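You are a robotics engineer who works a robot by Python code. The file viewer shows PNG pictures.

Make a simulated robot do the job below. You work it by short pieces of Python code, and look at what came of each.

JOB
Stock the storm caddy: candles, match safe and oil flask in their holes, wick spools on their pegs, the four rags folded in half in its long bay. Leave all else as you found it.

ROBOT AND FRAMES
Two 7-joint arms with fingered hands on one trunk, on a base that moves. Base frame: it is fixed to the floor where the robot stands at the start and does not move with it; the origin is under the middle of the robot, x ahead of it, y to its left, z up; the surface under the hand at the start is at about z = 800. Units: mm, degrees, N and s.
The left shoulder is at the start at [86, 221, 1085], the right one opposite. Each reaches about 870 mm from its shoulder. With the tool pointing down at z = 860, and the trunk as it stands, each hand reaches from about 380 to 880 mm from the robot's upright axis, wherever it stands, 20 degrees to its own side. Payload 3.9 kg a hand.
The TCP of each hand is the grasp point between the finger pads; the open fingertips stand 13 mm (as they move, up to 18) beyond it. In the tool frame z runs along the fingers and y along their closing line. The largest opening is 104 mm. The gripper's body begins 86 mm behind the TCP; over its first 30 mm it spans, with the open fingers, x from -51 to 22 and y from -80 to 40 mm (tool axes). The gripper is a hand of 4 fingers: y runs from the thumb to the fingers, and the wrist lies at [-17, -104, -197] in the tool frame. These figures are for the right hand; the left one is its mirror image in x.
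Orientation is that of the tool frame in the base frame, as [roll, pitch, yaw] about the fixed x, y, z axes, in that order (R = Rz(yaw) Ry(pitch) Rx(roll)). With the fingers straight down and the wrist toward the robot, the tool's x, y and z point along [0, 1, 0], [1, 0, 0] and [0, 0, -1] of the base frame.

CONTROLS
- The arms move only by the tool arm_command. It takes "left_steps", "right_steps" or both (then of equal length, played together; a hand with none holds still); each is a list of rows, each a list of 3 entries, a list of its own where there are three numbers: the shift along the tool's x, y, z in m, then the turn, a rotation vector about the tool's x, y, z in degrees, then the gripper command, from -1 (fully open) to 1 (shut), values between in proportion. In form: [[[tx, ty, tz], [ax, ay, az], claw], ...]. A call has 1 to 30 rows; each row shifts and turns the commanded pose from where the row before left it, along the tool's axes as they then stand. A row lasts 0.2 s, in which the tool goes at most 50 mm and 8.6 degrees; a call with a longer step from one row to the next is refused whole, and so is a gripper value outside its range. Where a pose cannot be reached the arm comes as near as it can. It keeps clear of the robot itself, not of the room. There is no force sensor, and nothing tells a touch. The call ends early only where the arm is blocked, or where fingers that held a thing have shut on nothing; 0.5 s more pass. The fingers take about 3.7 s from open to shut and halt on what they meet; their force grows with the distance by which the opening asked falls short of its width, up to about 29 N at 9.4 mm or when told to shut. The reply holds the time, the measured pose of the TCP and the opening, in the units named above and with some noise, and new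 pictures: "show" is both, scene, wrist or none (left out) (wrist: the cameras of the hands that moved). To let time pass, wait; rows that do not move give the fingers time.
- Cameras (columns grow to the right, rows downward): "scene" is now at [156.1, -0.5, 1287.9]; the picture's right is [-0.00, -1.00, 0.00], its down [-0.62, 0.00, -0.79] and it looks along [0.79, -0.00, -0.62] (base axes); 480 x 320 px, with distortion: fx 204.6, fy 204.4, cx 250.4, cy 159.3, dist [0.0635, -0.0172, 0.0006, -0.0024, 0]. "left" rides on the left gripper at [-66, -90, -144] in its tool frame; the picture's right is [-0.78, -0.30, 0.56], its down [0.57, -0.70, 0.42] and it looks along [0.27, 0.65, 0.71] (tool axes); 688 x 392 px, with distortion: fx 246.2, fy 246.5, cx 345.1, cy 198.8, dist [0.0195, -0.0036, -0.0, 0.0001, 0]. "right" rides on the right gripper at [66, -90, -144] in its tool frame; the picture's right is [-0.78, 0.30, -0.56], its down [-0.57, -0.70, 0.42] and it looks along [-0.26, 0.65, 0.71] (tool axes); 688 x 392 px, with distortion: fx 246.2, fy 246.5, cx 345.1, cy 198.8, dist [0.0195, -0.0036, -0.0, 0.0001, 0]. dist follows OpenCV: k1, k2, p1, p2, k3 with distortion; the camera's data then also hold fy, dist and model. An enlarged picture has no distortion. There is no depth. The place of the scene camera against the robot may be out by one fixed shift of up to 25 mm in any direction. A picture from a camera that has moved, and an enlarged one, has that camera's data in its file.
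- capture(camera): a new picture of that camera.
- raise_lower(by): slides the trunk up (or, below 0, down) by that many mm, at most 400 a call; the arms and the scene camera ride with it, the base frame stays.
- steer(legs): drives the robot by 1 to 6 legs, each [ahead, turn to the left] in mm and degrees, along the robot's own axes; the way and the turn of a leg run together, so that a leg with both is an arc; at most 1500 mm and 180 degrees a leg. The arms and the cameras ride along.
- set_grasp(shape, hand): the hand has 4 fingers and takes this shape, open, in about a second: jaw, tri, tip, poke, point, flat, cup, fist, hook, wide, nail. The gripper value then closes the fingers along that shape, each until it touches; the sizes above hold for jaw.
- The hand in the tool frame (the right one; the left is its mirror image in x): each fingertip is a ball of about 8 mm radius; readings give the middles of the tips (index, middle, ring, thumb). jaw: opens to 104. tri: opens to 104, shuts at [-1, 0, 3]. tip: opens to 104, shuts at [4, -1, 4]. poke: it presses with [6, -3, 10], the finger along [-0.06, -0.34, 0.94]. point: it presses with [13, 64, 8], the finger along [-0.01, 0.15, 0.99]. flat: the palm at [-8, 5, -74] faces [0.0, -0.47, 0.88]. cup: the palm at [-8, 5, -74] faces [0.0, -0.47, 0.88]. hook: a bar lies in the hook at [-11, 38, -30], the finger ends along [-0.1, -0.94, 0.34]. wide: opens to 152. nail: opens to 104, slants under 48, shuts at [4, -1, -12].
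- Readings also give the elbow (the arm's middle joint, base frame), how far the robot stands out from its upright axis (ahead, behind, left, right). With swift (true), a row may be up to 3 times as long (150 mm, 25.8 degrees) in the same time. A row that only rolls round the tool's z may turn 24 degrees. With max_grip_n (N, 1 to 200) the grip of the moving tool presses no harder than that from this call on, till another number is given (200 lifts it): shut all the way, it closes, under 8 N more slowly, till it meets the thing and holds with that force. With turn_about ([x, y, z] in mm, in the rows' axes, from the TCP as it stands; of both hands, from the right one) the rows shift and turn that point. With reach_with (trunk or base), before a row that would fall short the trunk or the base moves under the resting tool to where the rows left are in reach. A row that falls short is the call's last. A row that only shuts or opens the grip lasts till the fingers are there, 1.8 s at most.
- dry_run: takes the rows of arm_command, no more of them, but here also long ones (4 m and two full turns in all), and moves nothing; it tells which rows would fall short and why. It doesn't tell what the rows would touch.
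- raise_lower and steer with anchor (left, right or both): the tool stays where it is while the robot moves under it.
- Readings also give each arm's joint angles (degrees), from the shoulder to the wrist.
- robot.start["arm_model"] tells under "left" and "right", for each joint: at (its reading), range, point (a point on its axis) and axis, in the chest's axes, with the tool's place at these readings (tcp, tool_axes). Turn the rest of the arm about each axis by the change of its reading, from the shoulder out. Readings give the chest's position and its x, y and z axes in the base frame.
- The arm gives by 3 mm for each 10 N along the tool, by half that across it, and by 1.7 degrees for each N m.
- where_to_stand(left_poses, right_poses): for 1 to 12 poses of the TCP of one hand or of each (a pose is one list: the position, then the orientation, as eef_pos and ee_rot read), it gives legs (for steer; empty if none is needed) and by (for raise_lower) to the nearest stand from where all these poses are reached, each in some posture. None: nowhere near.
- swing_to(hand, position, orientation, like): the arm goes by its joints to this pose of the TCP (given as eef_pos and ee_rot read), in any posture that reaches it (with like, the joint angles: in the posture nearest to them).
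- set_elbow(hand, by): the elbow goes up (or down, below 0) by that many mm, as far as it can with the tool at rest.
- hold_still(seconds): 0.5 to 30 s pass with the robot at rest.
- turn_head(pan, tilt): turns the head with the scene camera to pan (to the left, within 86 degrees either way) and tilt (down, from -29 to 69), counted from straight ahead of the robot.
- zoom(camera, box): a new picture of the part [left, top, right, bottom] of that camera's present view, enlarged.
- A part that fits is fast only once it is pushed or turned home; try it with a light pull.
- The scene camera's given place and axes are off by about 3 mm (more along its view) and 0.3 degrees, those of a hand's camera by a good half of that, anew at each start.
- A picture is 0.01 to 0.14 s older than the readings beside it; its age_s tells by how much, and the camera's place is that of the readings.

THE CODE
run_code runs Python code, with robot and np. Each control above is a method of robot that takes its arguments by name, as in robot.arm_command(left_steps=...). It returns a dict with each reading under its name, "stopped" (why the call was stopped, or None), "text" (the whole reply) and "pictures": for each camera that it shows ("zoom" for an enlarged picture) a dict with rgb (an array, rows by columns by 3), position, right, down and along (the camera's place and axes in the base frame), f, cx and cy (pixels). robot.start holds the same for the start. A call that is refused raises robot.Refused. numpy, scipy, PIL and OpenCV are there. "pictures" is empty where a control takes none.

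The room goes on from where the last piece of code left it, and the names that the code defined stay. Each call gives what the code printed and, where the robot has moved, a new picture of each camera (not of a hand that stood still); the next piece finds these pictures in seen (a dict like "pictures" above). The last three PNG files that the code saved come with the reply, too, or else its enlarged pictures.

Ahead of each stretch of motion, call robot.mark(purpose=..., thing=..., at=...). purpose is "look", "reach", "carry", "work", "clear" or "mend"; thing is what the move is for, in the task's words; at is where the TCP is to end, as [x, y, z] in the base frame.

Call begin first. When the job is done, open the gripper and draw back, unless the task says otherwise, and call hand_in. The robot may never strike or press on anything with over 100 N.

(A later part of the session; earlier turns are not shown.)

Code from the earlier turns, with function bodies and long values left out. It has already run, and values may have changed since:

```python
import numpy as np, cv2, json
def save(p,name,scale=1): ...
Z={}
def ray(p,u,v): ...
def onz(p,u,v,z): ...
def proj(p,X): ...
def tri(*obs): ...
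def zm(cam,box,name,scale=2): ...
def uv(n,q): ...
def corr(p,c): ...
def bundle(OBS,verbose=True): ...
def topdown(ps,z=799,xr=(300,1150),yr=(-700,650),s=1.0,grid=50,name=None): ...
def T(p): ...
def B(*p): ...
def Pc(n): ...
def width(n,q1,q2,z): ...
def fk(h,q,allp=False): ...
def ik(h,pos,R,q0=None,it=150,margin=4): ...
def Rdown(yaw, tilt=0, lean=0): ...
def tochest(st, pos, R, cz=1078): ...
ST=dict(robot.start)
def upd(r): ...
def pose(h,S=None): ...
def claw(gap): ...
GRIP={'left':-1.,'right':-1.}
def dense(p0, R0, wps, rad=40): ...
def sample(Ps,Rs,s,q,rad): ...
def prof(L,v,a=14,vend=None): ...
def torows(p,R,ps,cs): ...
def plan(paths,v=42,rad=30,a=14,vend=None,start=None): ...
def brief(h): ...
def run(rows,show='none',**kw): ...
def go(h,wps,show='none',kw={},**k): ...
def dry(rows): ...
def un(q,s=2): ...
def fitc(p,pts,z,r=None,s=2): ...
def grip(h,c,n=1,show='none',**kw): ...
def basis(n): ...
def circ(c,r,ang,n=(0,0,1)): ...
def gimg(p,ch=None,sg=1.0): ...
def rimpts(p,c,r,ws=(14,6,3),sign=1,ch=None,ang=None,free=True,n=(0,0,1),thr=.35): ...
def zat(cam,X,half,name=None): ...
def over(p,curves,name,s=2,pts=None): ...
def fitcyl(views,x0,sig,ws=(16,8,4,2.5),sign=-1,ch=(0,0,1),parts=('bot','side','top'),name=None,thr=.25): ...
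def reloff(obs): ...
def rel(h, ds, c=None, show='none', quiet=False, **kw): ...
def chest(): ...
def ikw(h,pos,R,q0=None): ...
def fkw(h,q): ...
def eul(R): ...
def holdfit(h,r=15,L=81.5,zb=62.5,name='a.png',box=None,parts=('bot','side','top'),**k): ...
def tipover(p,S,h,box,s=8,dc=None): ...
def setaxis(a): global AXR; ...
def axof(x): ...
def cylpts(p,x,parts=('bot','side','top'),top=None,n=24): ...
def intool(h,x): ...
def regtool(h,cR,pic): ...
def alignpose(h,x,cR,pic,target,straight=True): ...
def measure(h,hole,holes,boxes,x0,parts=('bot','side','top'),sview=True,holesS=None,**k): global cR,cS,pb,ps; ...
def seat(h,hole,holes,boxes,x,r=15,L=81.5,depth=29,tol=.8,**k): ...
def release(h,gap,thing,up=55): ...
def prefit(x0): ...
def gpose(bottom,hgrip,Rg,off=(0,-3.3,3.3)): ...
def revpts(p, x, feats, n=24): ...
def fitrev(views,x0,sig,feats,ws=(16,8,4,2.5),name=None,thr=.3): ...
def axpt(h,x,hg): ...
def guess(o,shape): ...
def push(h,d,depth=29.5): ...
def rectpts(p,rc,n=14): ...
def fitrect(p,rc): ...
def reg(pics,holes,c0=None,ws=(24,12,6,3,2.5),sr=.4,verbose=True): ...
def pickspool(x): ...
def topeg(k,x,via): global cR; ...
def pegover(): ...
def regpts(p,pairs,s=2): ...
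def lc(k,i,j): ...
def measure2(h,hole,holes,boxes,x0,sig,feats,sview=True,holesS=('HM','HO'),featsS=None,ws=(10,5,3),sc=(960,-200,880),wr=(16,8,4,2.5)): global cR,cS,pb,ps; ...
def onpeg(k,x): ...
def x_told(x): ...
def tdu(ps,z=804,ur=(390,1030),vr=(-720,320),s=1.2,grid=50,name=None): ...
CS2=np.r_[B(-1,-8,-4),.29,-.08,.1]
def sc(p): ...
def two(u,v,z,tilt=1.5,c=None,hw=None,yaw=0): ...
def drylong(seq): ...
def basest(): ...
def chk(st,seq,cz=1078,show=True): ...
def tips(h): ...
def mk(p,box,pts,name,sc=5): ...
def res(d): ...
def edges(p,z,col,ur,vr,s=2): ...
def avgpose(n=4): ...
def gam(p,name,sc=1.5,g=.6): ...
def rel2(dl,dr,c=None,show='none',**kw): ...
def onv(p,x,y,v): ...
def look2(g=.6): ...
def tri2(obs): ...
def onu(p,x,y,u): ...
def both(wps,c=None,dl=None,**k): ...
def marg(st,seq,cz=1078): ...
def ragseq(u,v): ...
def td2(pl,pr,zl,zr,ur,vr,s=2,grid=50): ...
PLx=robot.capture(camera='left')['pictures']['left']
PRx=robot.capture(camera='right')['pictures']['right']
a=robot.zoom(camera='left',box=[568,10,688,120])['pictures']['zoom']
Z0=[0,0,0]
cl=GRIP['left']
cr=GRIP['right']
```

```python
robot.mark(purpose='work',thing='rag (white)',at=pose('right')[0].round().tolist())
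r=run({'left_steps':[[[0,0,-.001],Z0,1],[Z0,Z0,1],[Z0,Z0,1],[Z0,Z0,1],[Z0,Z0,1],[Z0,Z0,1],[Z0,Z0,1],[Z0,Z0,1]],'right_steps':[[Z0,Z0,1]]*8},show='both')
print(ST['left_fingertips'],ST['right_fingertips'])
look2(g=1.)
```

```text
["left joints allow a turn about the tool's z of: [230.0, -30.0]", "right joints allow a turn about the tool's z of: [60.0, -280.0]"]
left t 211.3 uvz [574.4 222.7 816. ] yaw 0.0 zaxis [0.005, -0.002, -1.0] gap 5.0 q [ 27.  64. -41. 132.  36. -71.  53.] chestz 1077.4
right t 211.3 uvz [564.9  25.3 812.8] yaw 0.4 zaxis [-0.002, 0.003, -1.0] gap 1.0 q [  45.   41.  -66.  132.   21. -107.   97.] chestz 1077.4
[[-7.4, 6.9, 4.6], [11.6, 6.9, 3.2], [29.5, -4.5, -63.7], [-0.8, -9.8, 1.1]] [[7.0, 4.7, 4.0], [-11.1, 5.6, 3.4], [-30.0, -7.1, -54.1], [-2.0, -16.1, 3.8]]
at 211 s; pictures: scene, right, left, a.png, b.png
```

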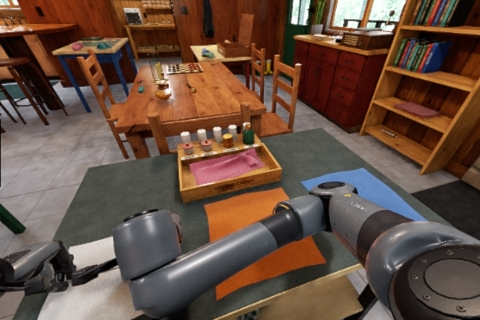

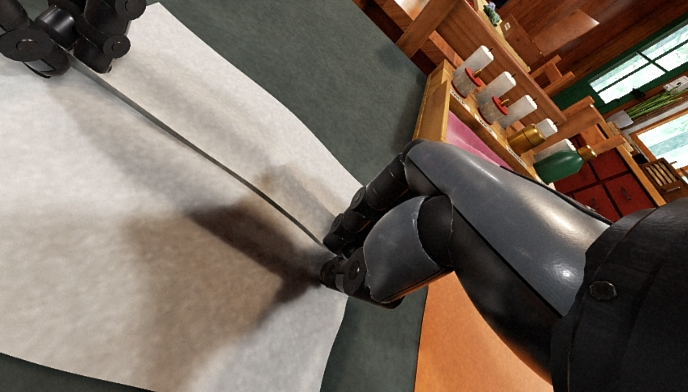

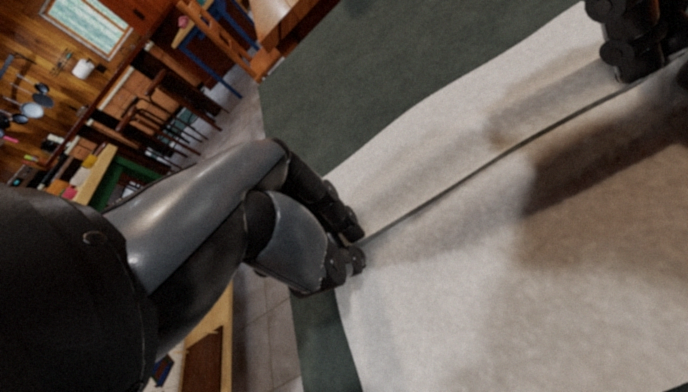

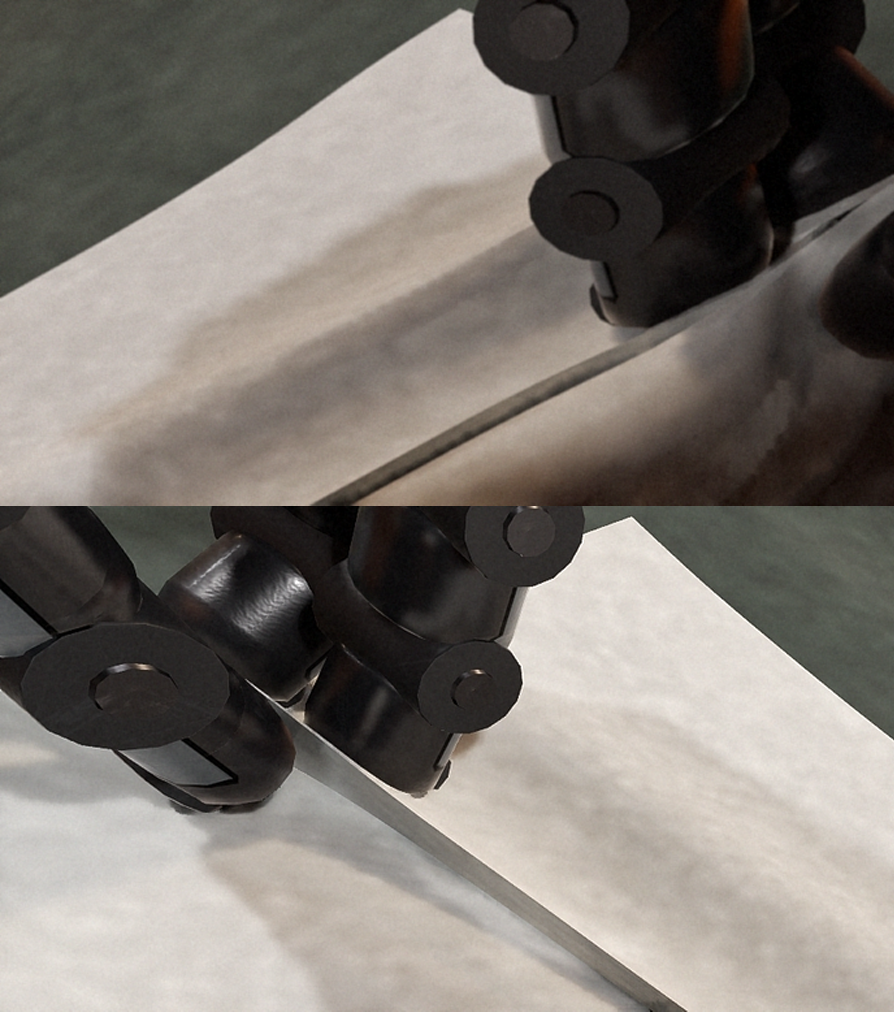

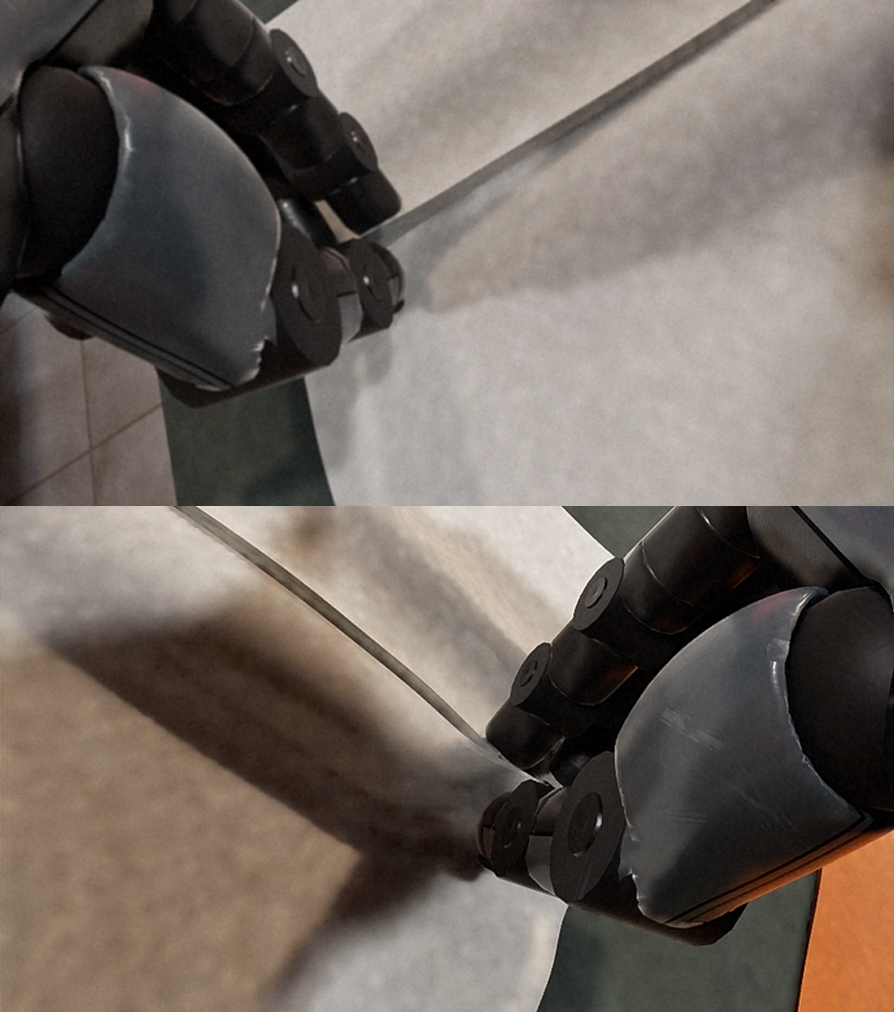

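```python
robot.mark(purpose='carry',thing='rag (white)',at=B(590,25,965).round().tolist())
d=[(0,0,.5),(0,0,.5),(0,0,1),(0,0,2),(0,0,5),(0,0,9),(1,0,14),(2,0,20),(4,0,26),(6,0,28),(7,0,26),(6,0,16),(2,0,6)]
r=rel2(d,d,c=1,show='both')
print(ST['left_fingertips'],ST['right_fingertips'])
z=zat('scene',B(590,124,900),110,'zs')
save(r['pictures']['left'],'l.png',1.6);save(r['pictures']['right'],'r.png',1.6)
```

```text
["left joints allow a turn about the tool's z of: [210.0, -30.0]", "right joints allow a turn about the tool's z of: [70.0, -260.0]"]
left t 214.5 uvz [602.1 223.  968.2] yaw -0.0 zaxis [0.0, -0.0, -1.0] gap 0.0 q [ 47.  64. -31. 130.  59. -87.  50.] chestz 1076.6
right t 214.5 uvz [593.3  25.2 965.8] yaw 0.2 zaxis [-0.002, 0.005, -1.0] gap 0.0 q [  68.   47.  -54.  133.   52. -113.   98.] chestz 1076.6
[[-6.4, 6.3, 5.6], [10.7, 5.6, 3.4], [29.5, -4.5, -63.7], [0.1, -9.9, 1.9]] [[6.3, 2.0, 3.3], [-10.7, 4.5, 3.7], [-30.1, -3.8, -63.8], [-1.7, -13.2, 3.2]]
at 215 s; pictures: scene, right, left, zs.png, l.png, r.png
```

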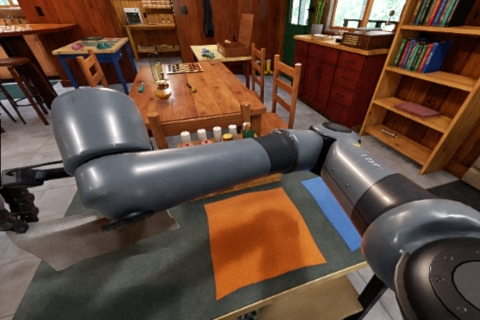

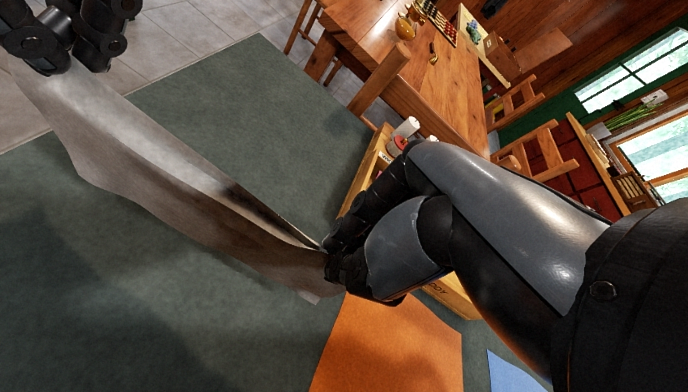

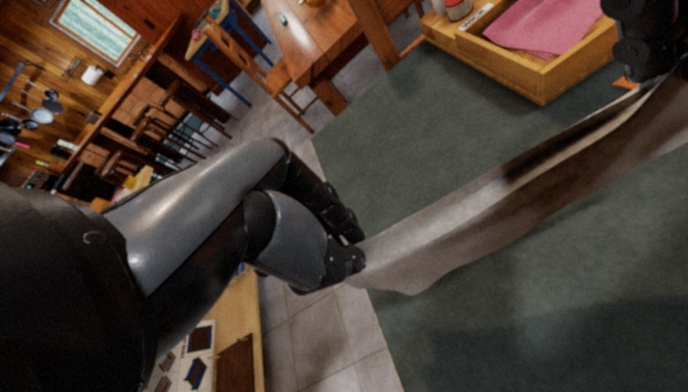

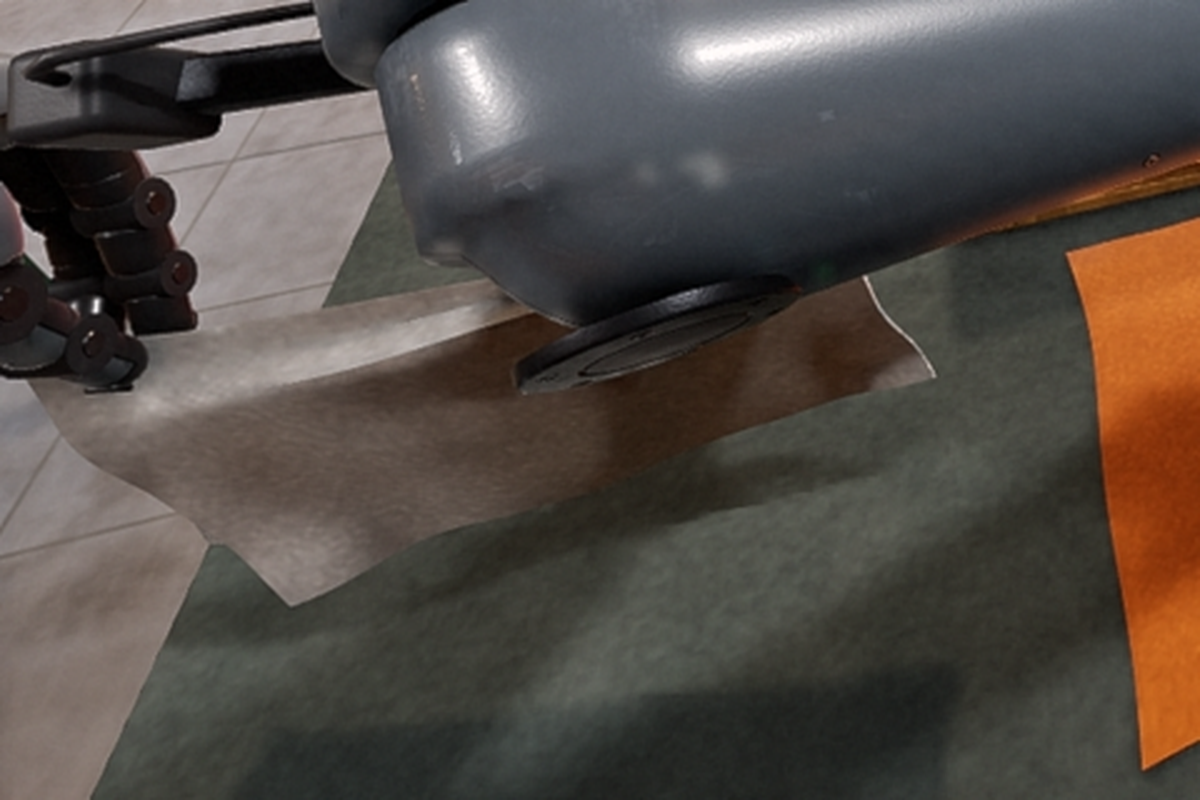

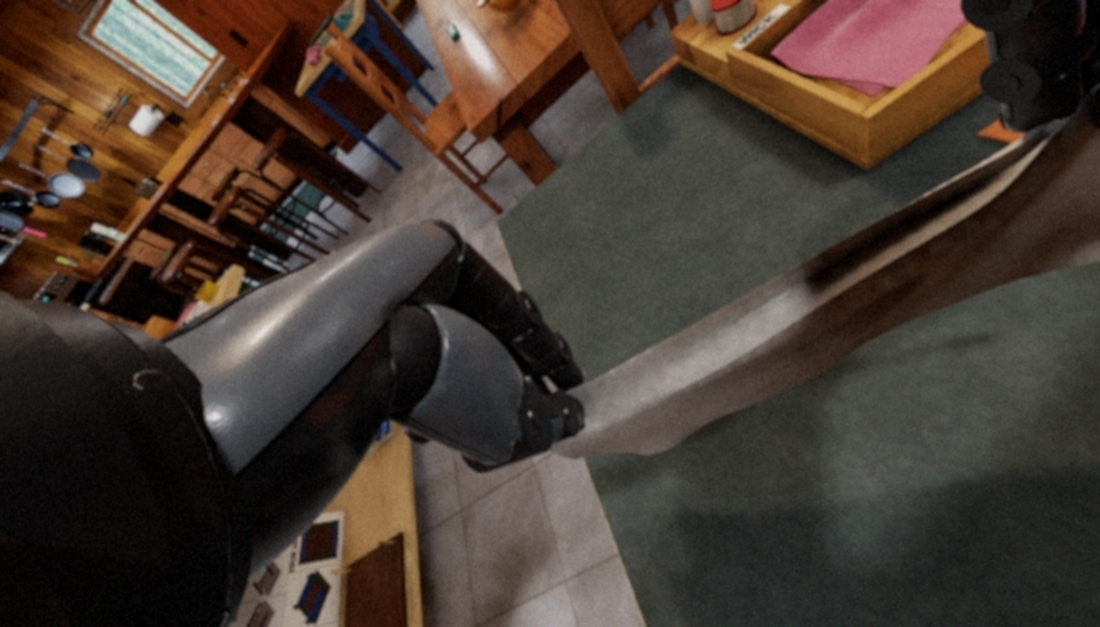

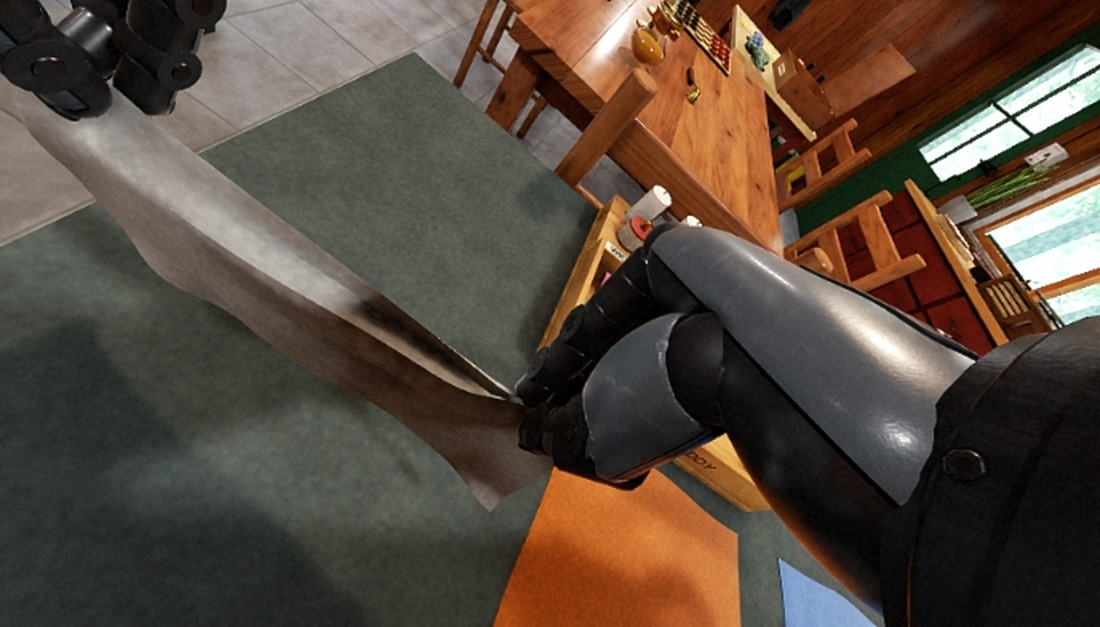

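```python
robot.mark(purpose='carry',thing='rag (white)',at=B(728,-276,1000).round().tolist())
rows=plan({'right':[(B(625,-25,1000),Rdown(0,0)),(B(705,-220,1005),Rdown(0,1)),(B(728,-276,1000),Rdown(0,1))],
           'left':[(B(633,172,1003),Rdown(0,0)),(B(709,-23,1011),Rdown(0,1)),(B(731,-79,1007),Rdown(0,1))]},v=36,a=10,vend=6)
dry(rows)
r=run(rows,show='both')
z=zat('scene',B(740,-178,925),75,'zs')
save(r['pictures']['left'],'l.png',1.6);save(r['pictures']['right'],'r.png',1.6)
```

```text
14 rows: every row is in reach
left fingertips at the last pose, as now bent (base frame): [[733.0, 120.0, 1002.0], [727.0, 138.0, 1003.0], [711.0, 153.0, 1071.0], [715.0, 123.0, 1005.0]]
right fingertips at the last pose, as now bent (base frame): [[776.0, -58.0, 997.0], [783.0, -74.0, 997.0], [779.0, -95.0, 1065.0], [764.0, -70.0, 998.0]]
["left joints allow a turn about the tool's z of: [90.0, -30.0]", "right joints allow a turn about the tool's z of: [40.0, -200.0]"]
right t 218.2 uvz [ 727.6 -276.  1000.6] yaw -0.1 zaxis [0.023, -0.002, -1.0] gap 0.0 q [ 48. 108. -39. 127.  77. -63.  60.] chestz 1076.8
left t 218.2 uvz [ 731.4  -79.2 1006.9] yaw -0.3 zaxis [0.019, -0.0, -1.0] gap 0.0 q [ 87.  14. -58.  82.  49. -89.  65.] chestz 1076.8
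at 218 s; pictures: scene, right, left, zs.png, l.png, r.png
```

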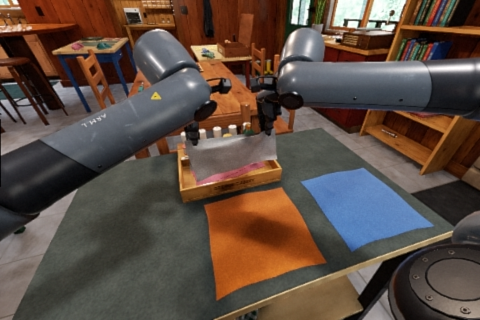

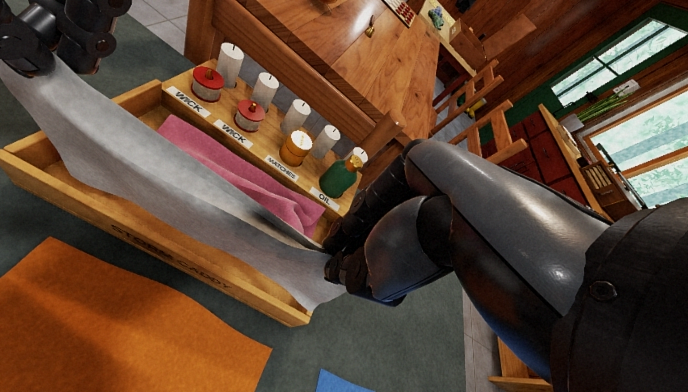

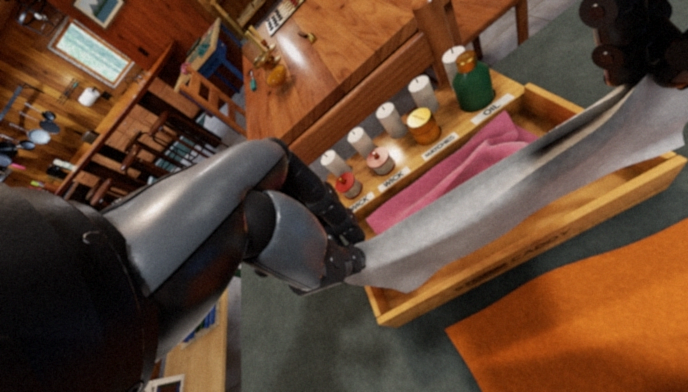

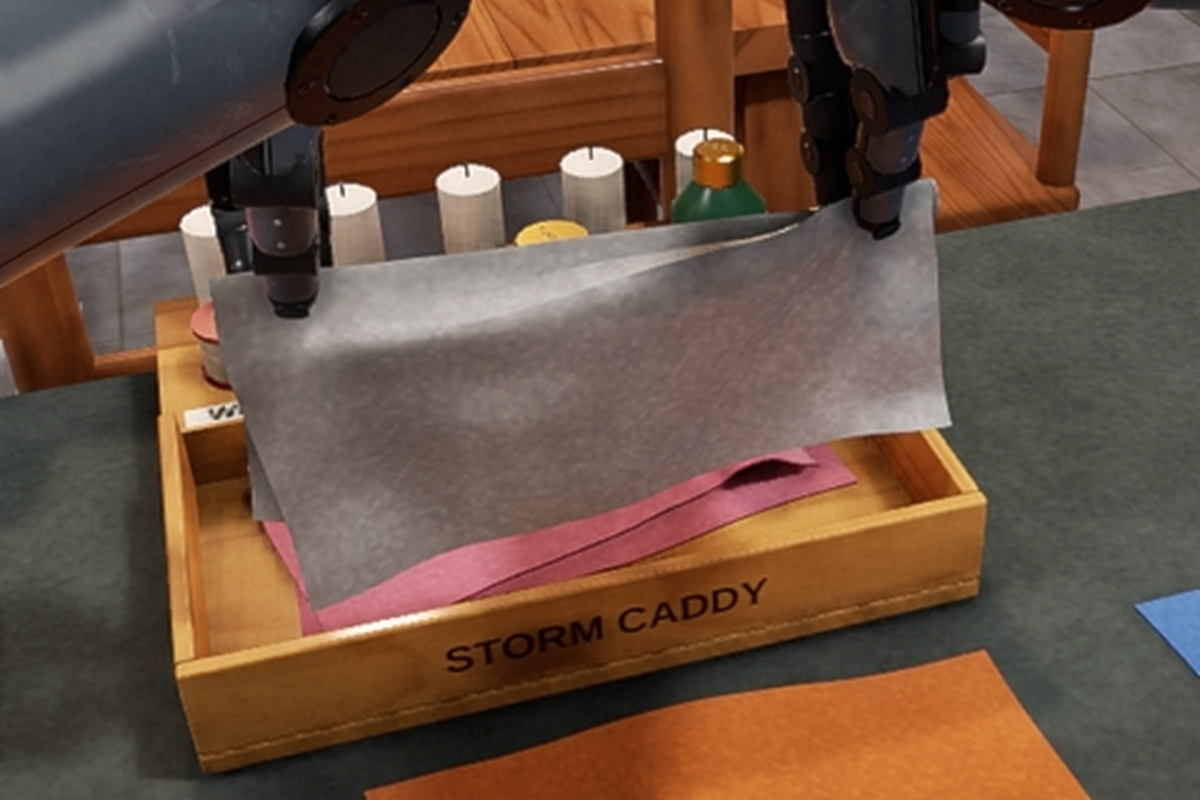

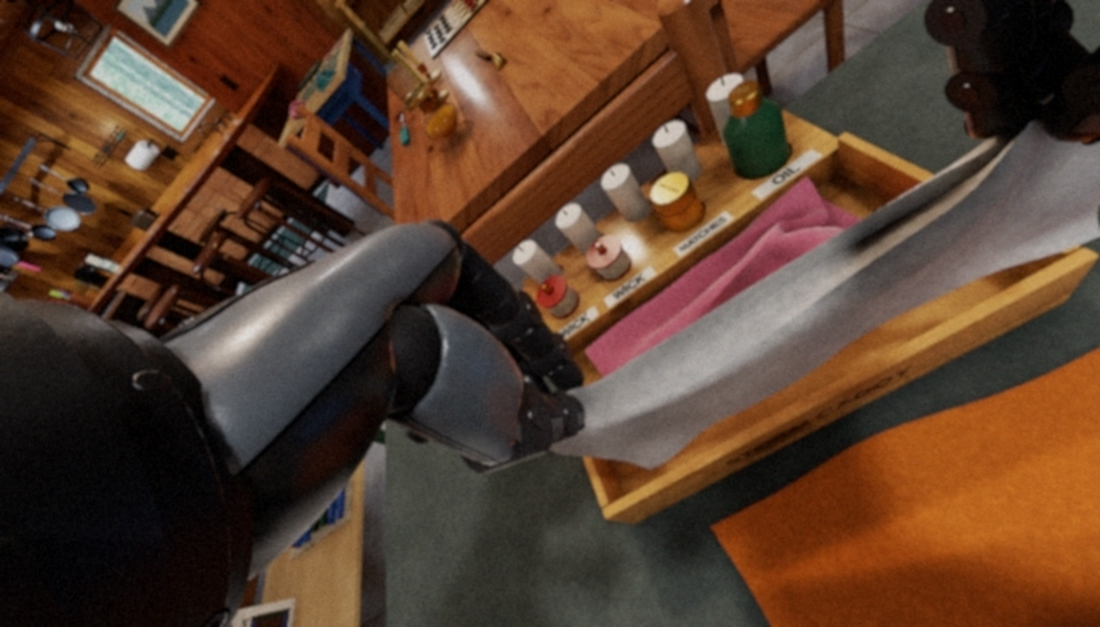

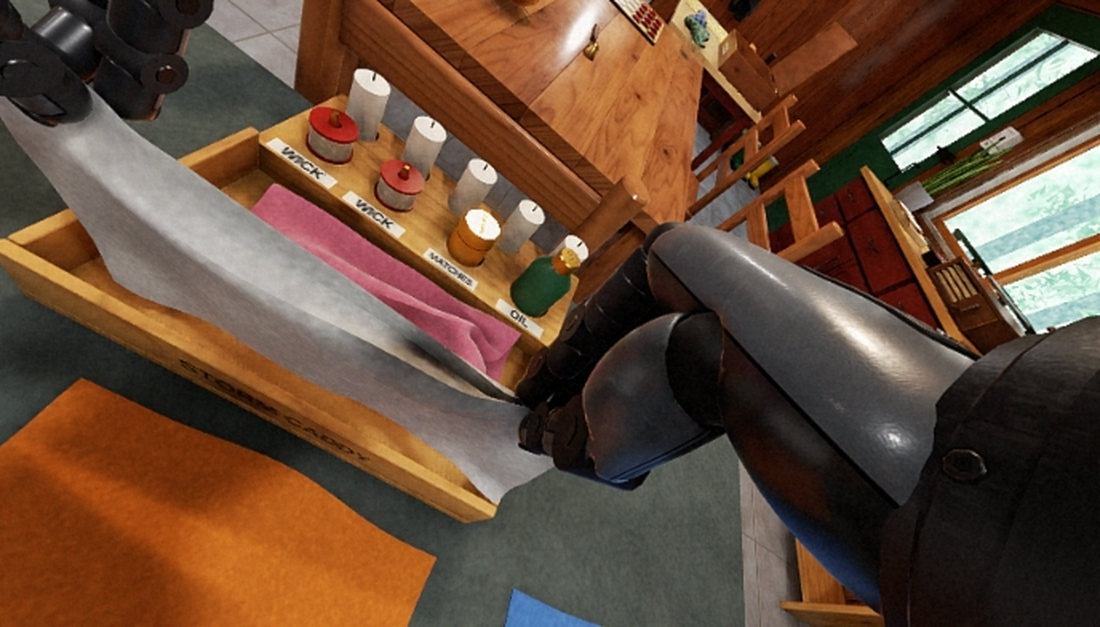

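```python
zs=corr(Z['zs'],CS2);PRh=r['pictures']['right'];PLh=dict(r['pictures']['left']);PLh['position']=np.array(PLh['position'])-B(3,7,7)
print('near left',tri2([(zs,315/2.5,612/2.5),(PRh,115/1.6,282/1.6)]),tri2([(zs,315/2.5,612/2.5),(PLh,652/1.6,468/1.6)]))
print('near right',tri2([(zs,951/2.5,426/2.5),(PRh,497/1.6,505/1.6)]))
print('near mid',tri2([(zs,450/2.5,552/2.5),(PRh,195/1.6,316/1.6)]))
for nm,x,y in[('far left',253,520),('apex l',211,281),('apex r',935,180),('thumb l',290,317),('thumb r',884,238)]:
    print(nm,[onu(zs,x/2.5,y/2.5,u).round() for u in(710,725,740,755)])
z=zat('scene',B(730,-70,925),30,'zs2');z=zat('scene',B(730,-290,950),30,'zs3')
```

```text
near left (array([727.6, -70.3, 859.6]), [0.9, 0.9]) (array([729.6, -70.8, 857.1]), [0.1, 0.1])
near right (array([ 708.4, -315.2,  900.1]), [0.4, 0.4])
near mid (array([ 723.6, -119.1,  880.1]), [3.9, 3.9])
far left [array([710., -58., 920.]), array([725., -57., 908.]), array([740., -56., 897.]), array([755., -56., 885.])]
apex l [array([ 710.,  -62., 1013.]), array([ 725.,  -61., 1004.]), array([740., -60., 996.]), array([755., -60., 987.])]
apex r [array([ 710., -301., 1006.]), array([ 725., -308.,  998.]), array([ 740., -316.,  989.]), array([ 755., -323.,  980.])]
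thumb l [array([710., -82., 995.]), array([725., -82., 986.]), array([740., -82., 977.]), array([755., -83., 968.])]
thumb r [array([ 710., -283.,  987.]), array([ 725., -290.,  978.]), array([ 740., -297.,  968.]), array([ 755., -303.,  959.])]
at 219 s; pictures: zs2.png, zs3.png
```

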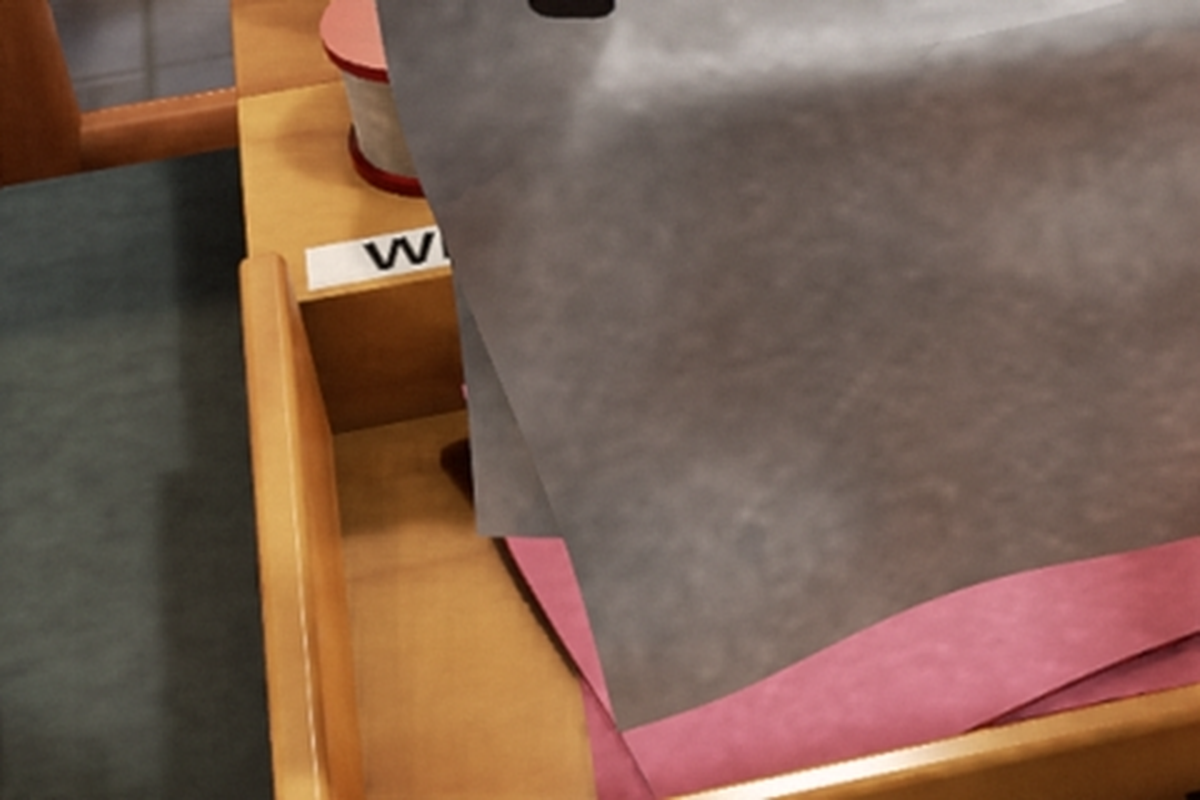

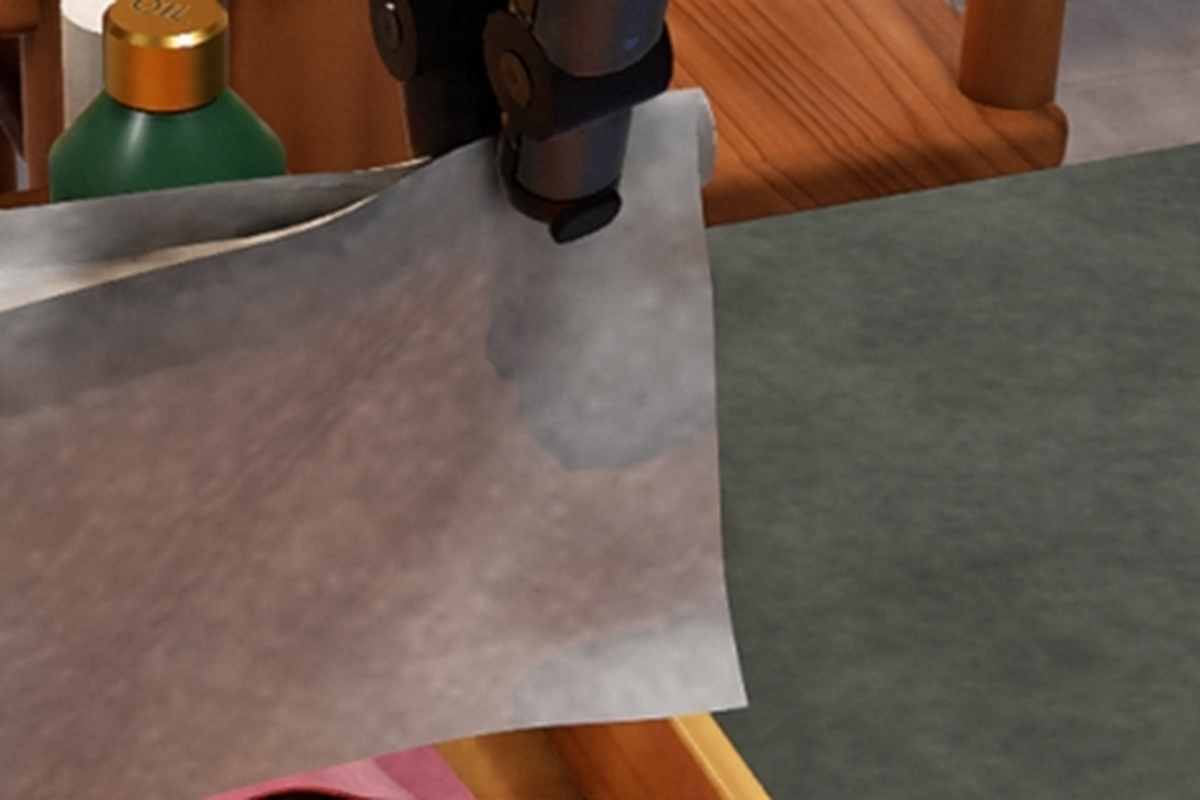

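```python
robot.mark(purpose='carry',thing='rag (white)',at=B(843,-272,934).round().tolist())
DL=np.array([3.,196.5,7.])
rows=both([(845,-273,1002,10),(858,-272,982,10),(849,-272,957,9),(843,-272,934,8)],v=26,a=9,vend=5,rad=12)
rr=robot.dry_run(**rows);print(rr['text'])
if 'every row' in rr['text']:
    r=run(rows,show='both')
    z=zat('scene',B(820,-178,870),75,'zs')
    save(r['pictures']['left'],'l.png',1.6);save(r['pictures']['right'],'r.png',1.6)
```

```text
every row is in reach
left fingertips at the last pose, as now bent (base frame): [[842.0, 156.0, 937.0], [836.0, 173.0, 938.0], [812.0, 186.0, 1004.0], [824.0, 159.0, 938.0]]
right fingertips at the last pose, as now bent (base frame): [[886.0, -22.0, 930.0], [893.0, -39.0, 930.0], [881.0, -61.0, 997.0], [874.0, -35.0, 929.0]]
["left joints allow a turn about the tool's z of: [50.0, -20.0]", "right joints allow a turn about the tool's z of: [40.0, -120.0]"]
right t 222.0 uvz [ 843.1 -272.3  933.4] yaw 0.0 zaxis [0.134, -0.005, -0.991] gap 0.0 q [ 48.  85. -48. 106.  55. -59.  57.] chestz 1078.1
left t 222.0 uvz [845.9 -74.7 941.2] yaw -0.0 zaxis [0.141, 0.003, -0.99] gap 0.0 q [ 89.   2. -66.  49.  44. -65.  57.] chestz 1078.1
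at 222 s; pictures: scene, right, left, zs.png, l.png, r.png
```

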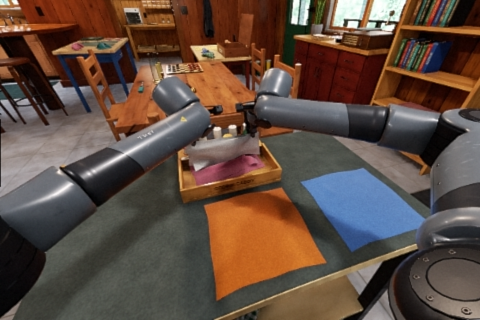

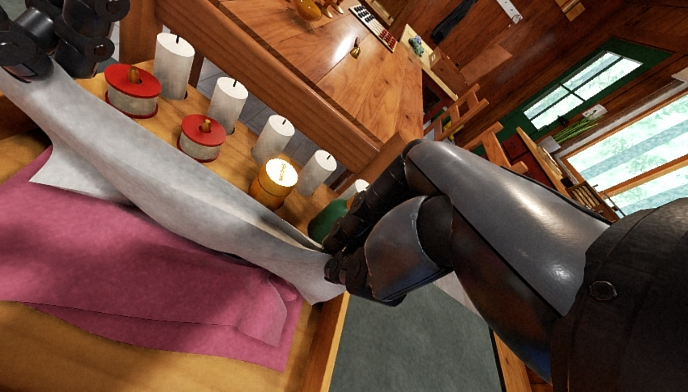

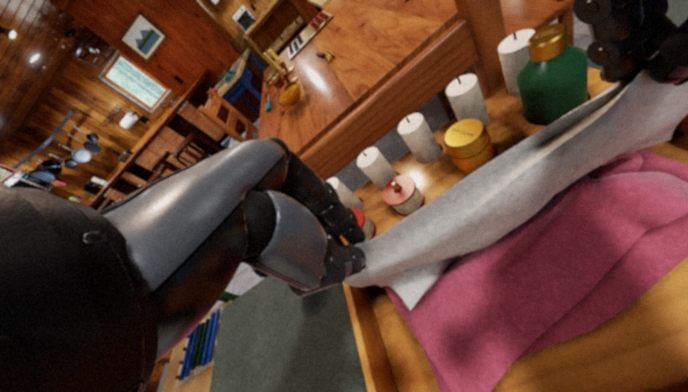

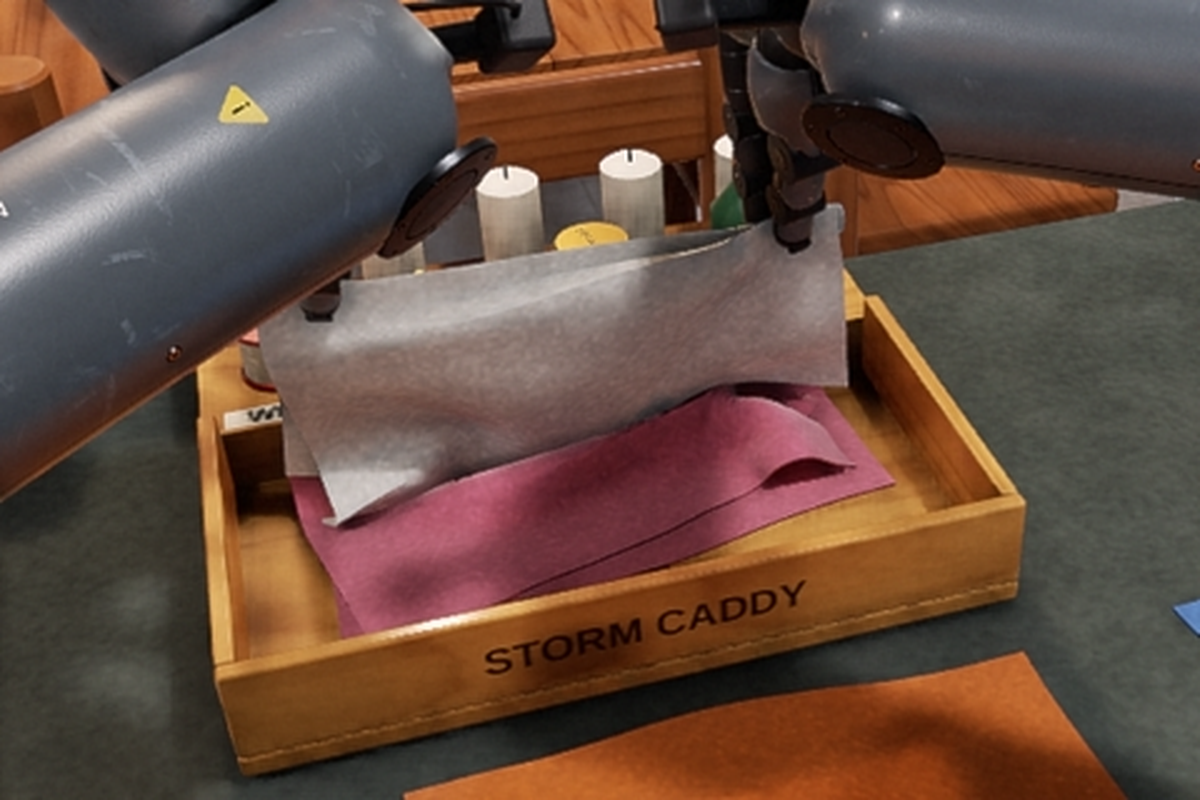

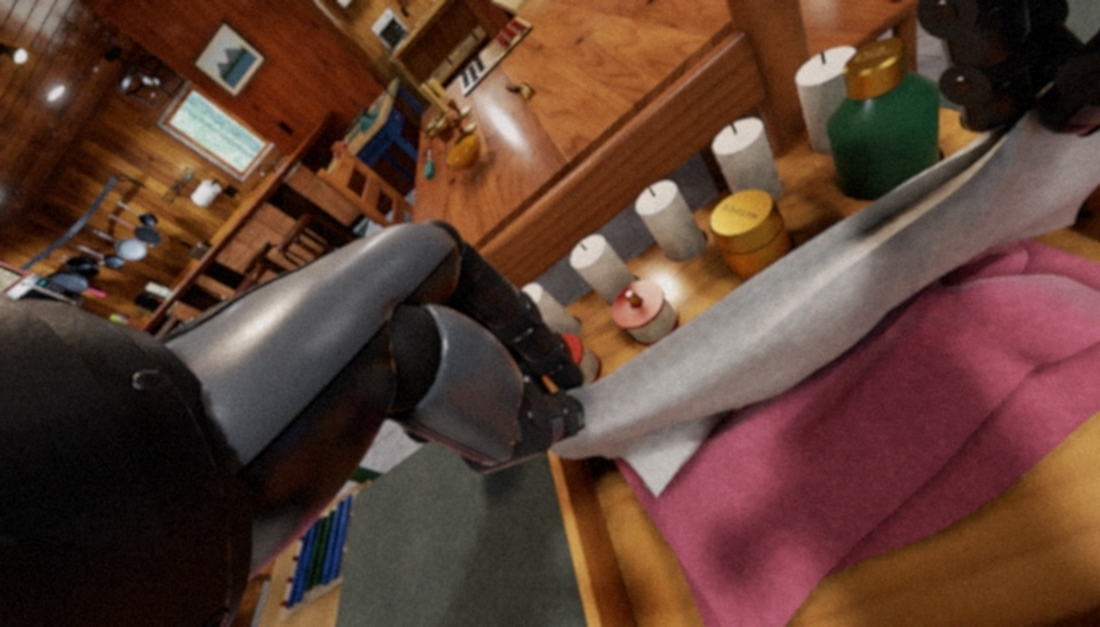

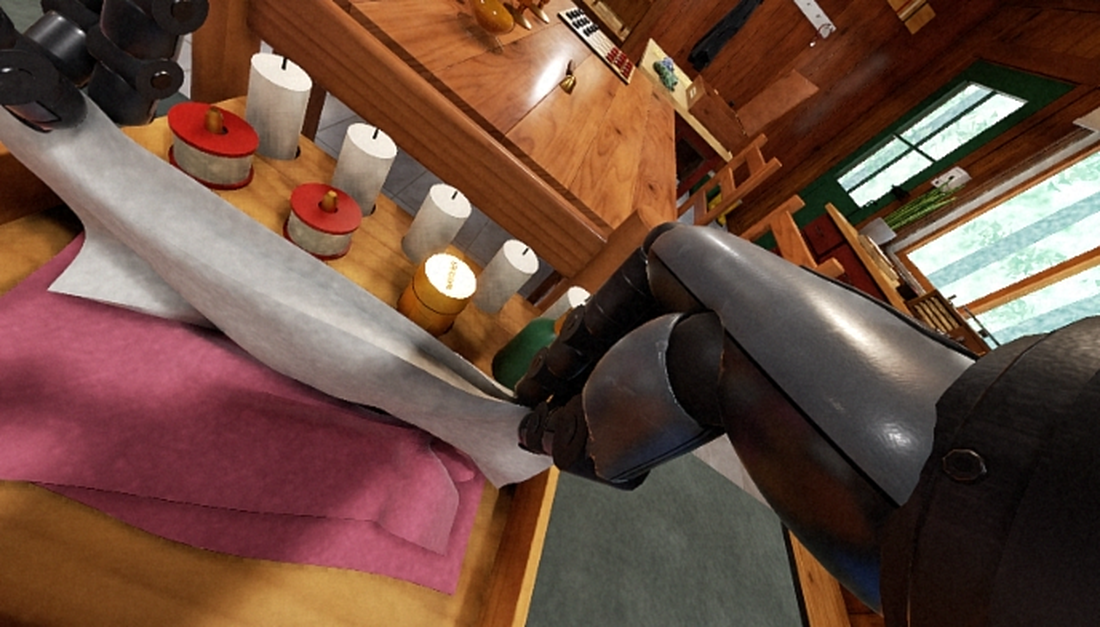

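```python
robot.mark(purpose='mend',thing='rag (white), tucked corner',at=B(820,-272,950).round().tolist())
rows=both([(848,-272,960,9),(858,-272,980,10),(850,-272,971,10),(820,-272,950,8)],v=14,a=7,vend=5,rad=4)
r=run(rows,show='both')
z=zat('scene',B(820,-178,870),75,'zs')
save(r['pictures']['left'],'l.png',1.6);save(r['pictures']['right'],'r.png',1.6)
```

```text
["left joints allow a turn about the tool's z of: [60.0, -30.0]", "right joints allow a turn about the tool's z of: [40.0, -140.0]"]
right t 224.5 uvz [ 819.9 -272.2  950.2] yaw -0.2 zaxis [0.141, 0.003, -0.99] gap 0.0 q [ 46.  90. -45. 112.  56. -59.  60.] chestz 1078.1
left t 224.5 uvz [823.  -75.6 956.7] yaw 0.2 zaxis [0.141, 0.0, -0.99] gap 0.0 q [ 87.   6. -63.  60.  41. -71.  60.] chestz 1078.1
at 225 s; pictures: scene, right, left, zs.png, l.png, r.png
```

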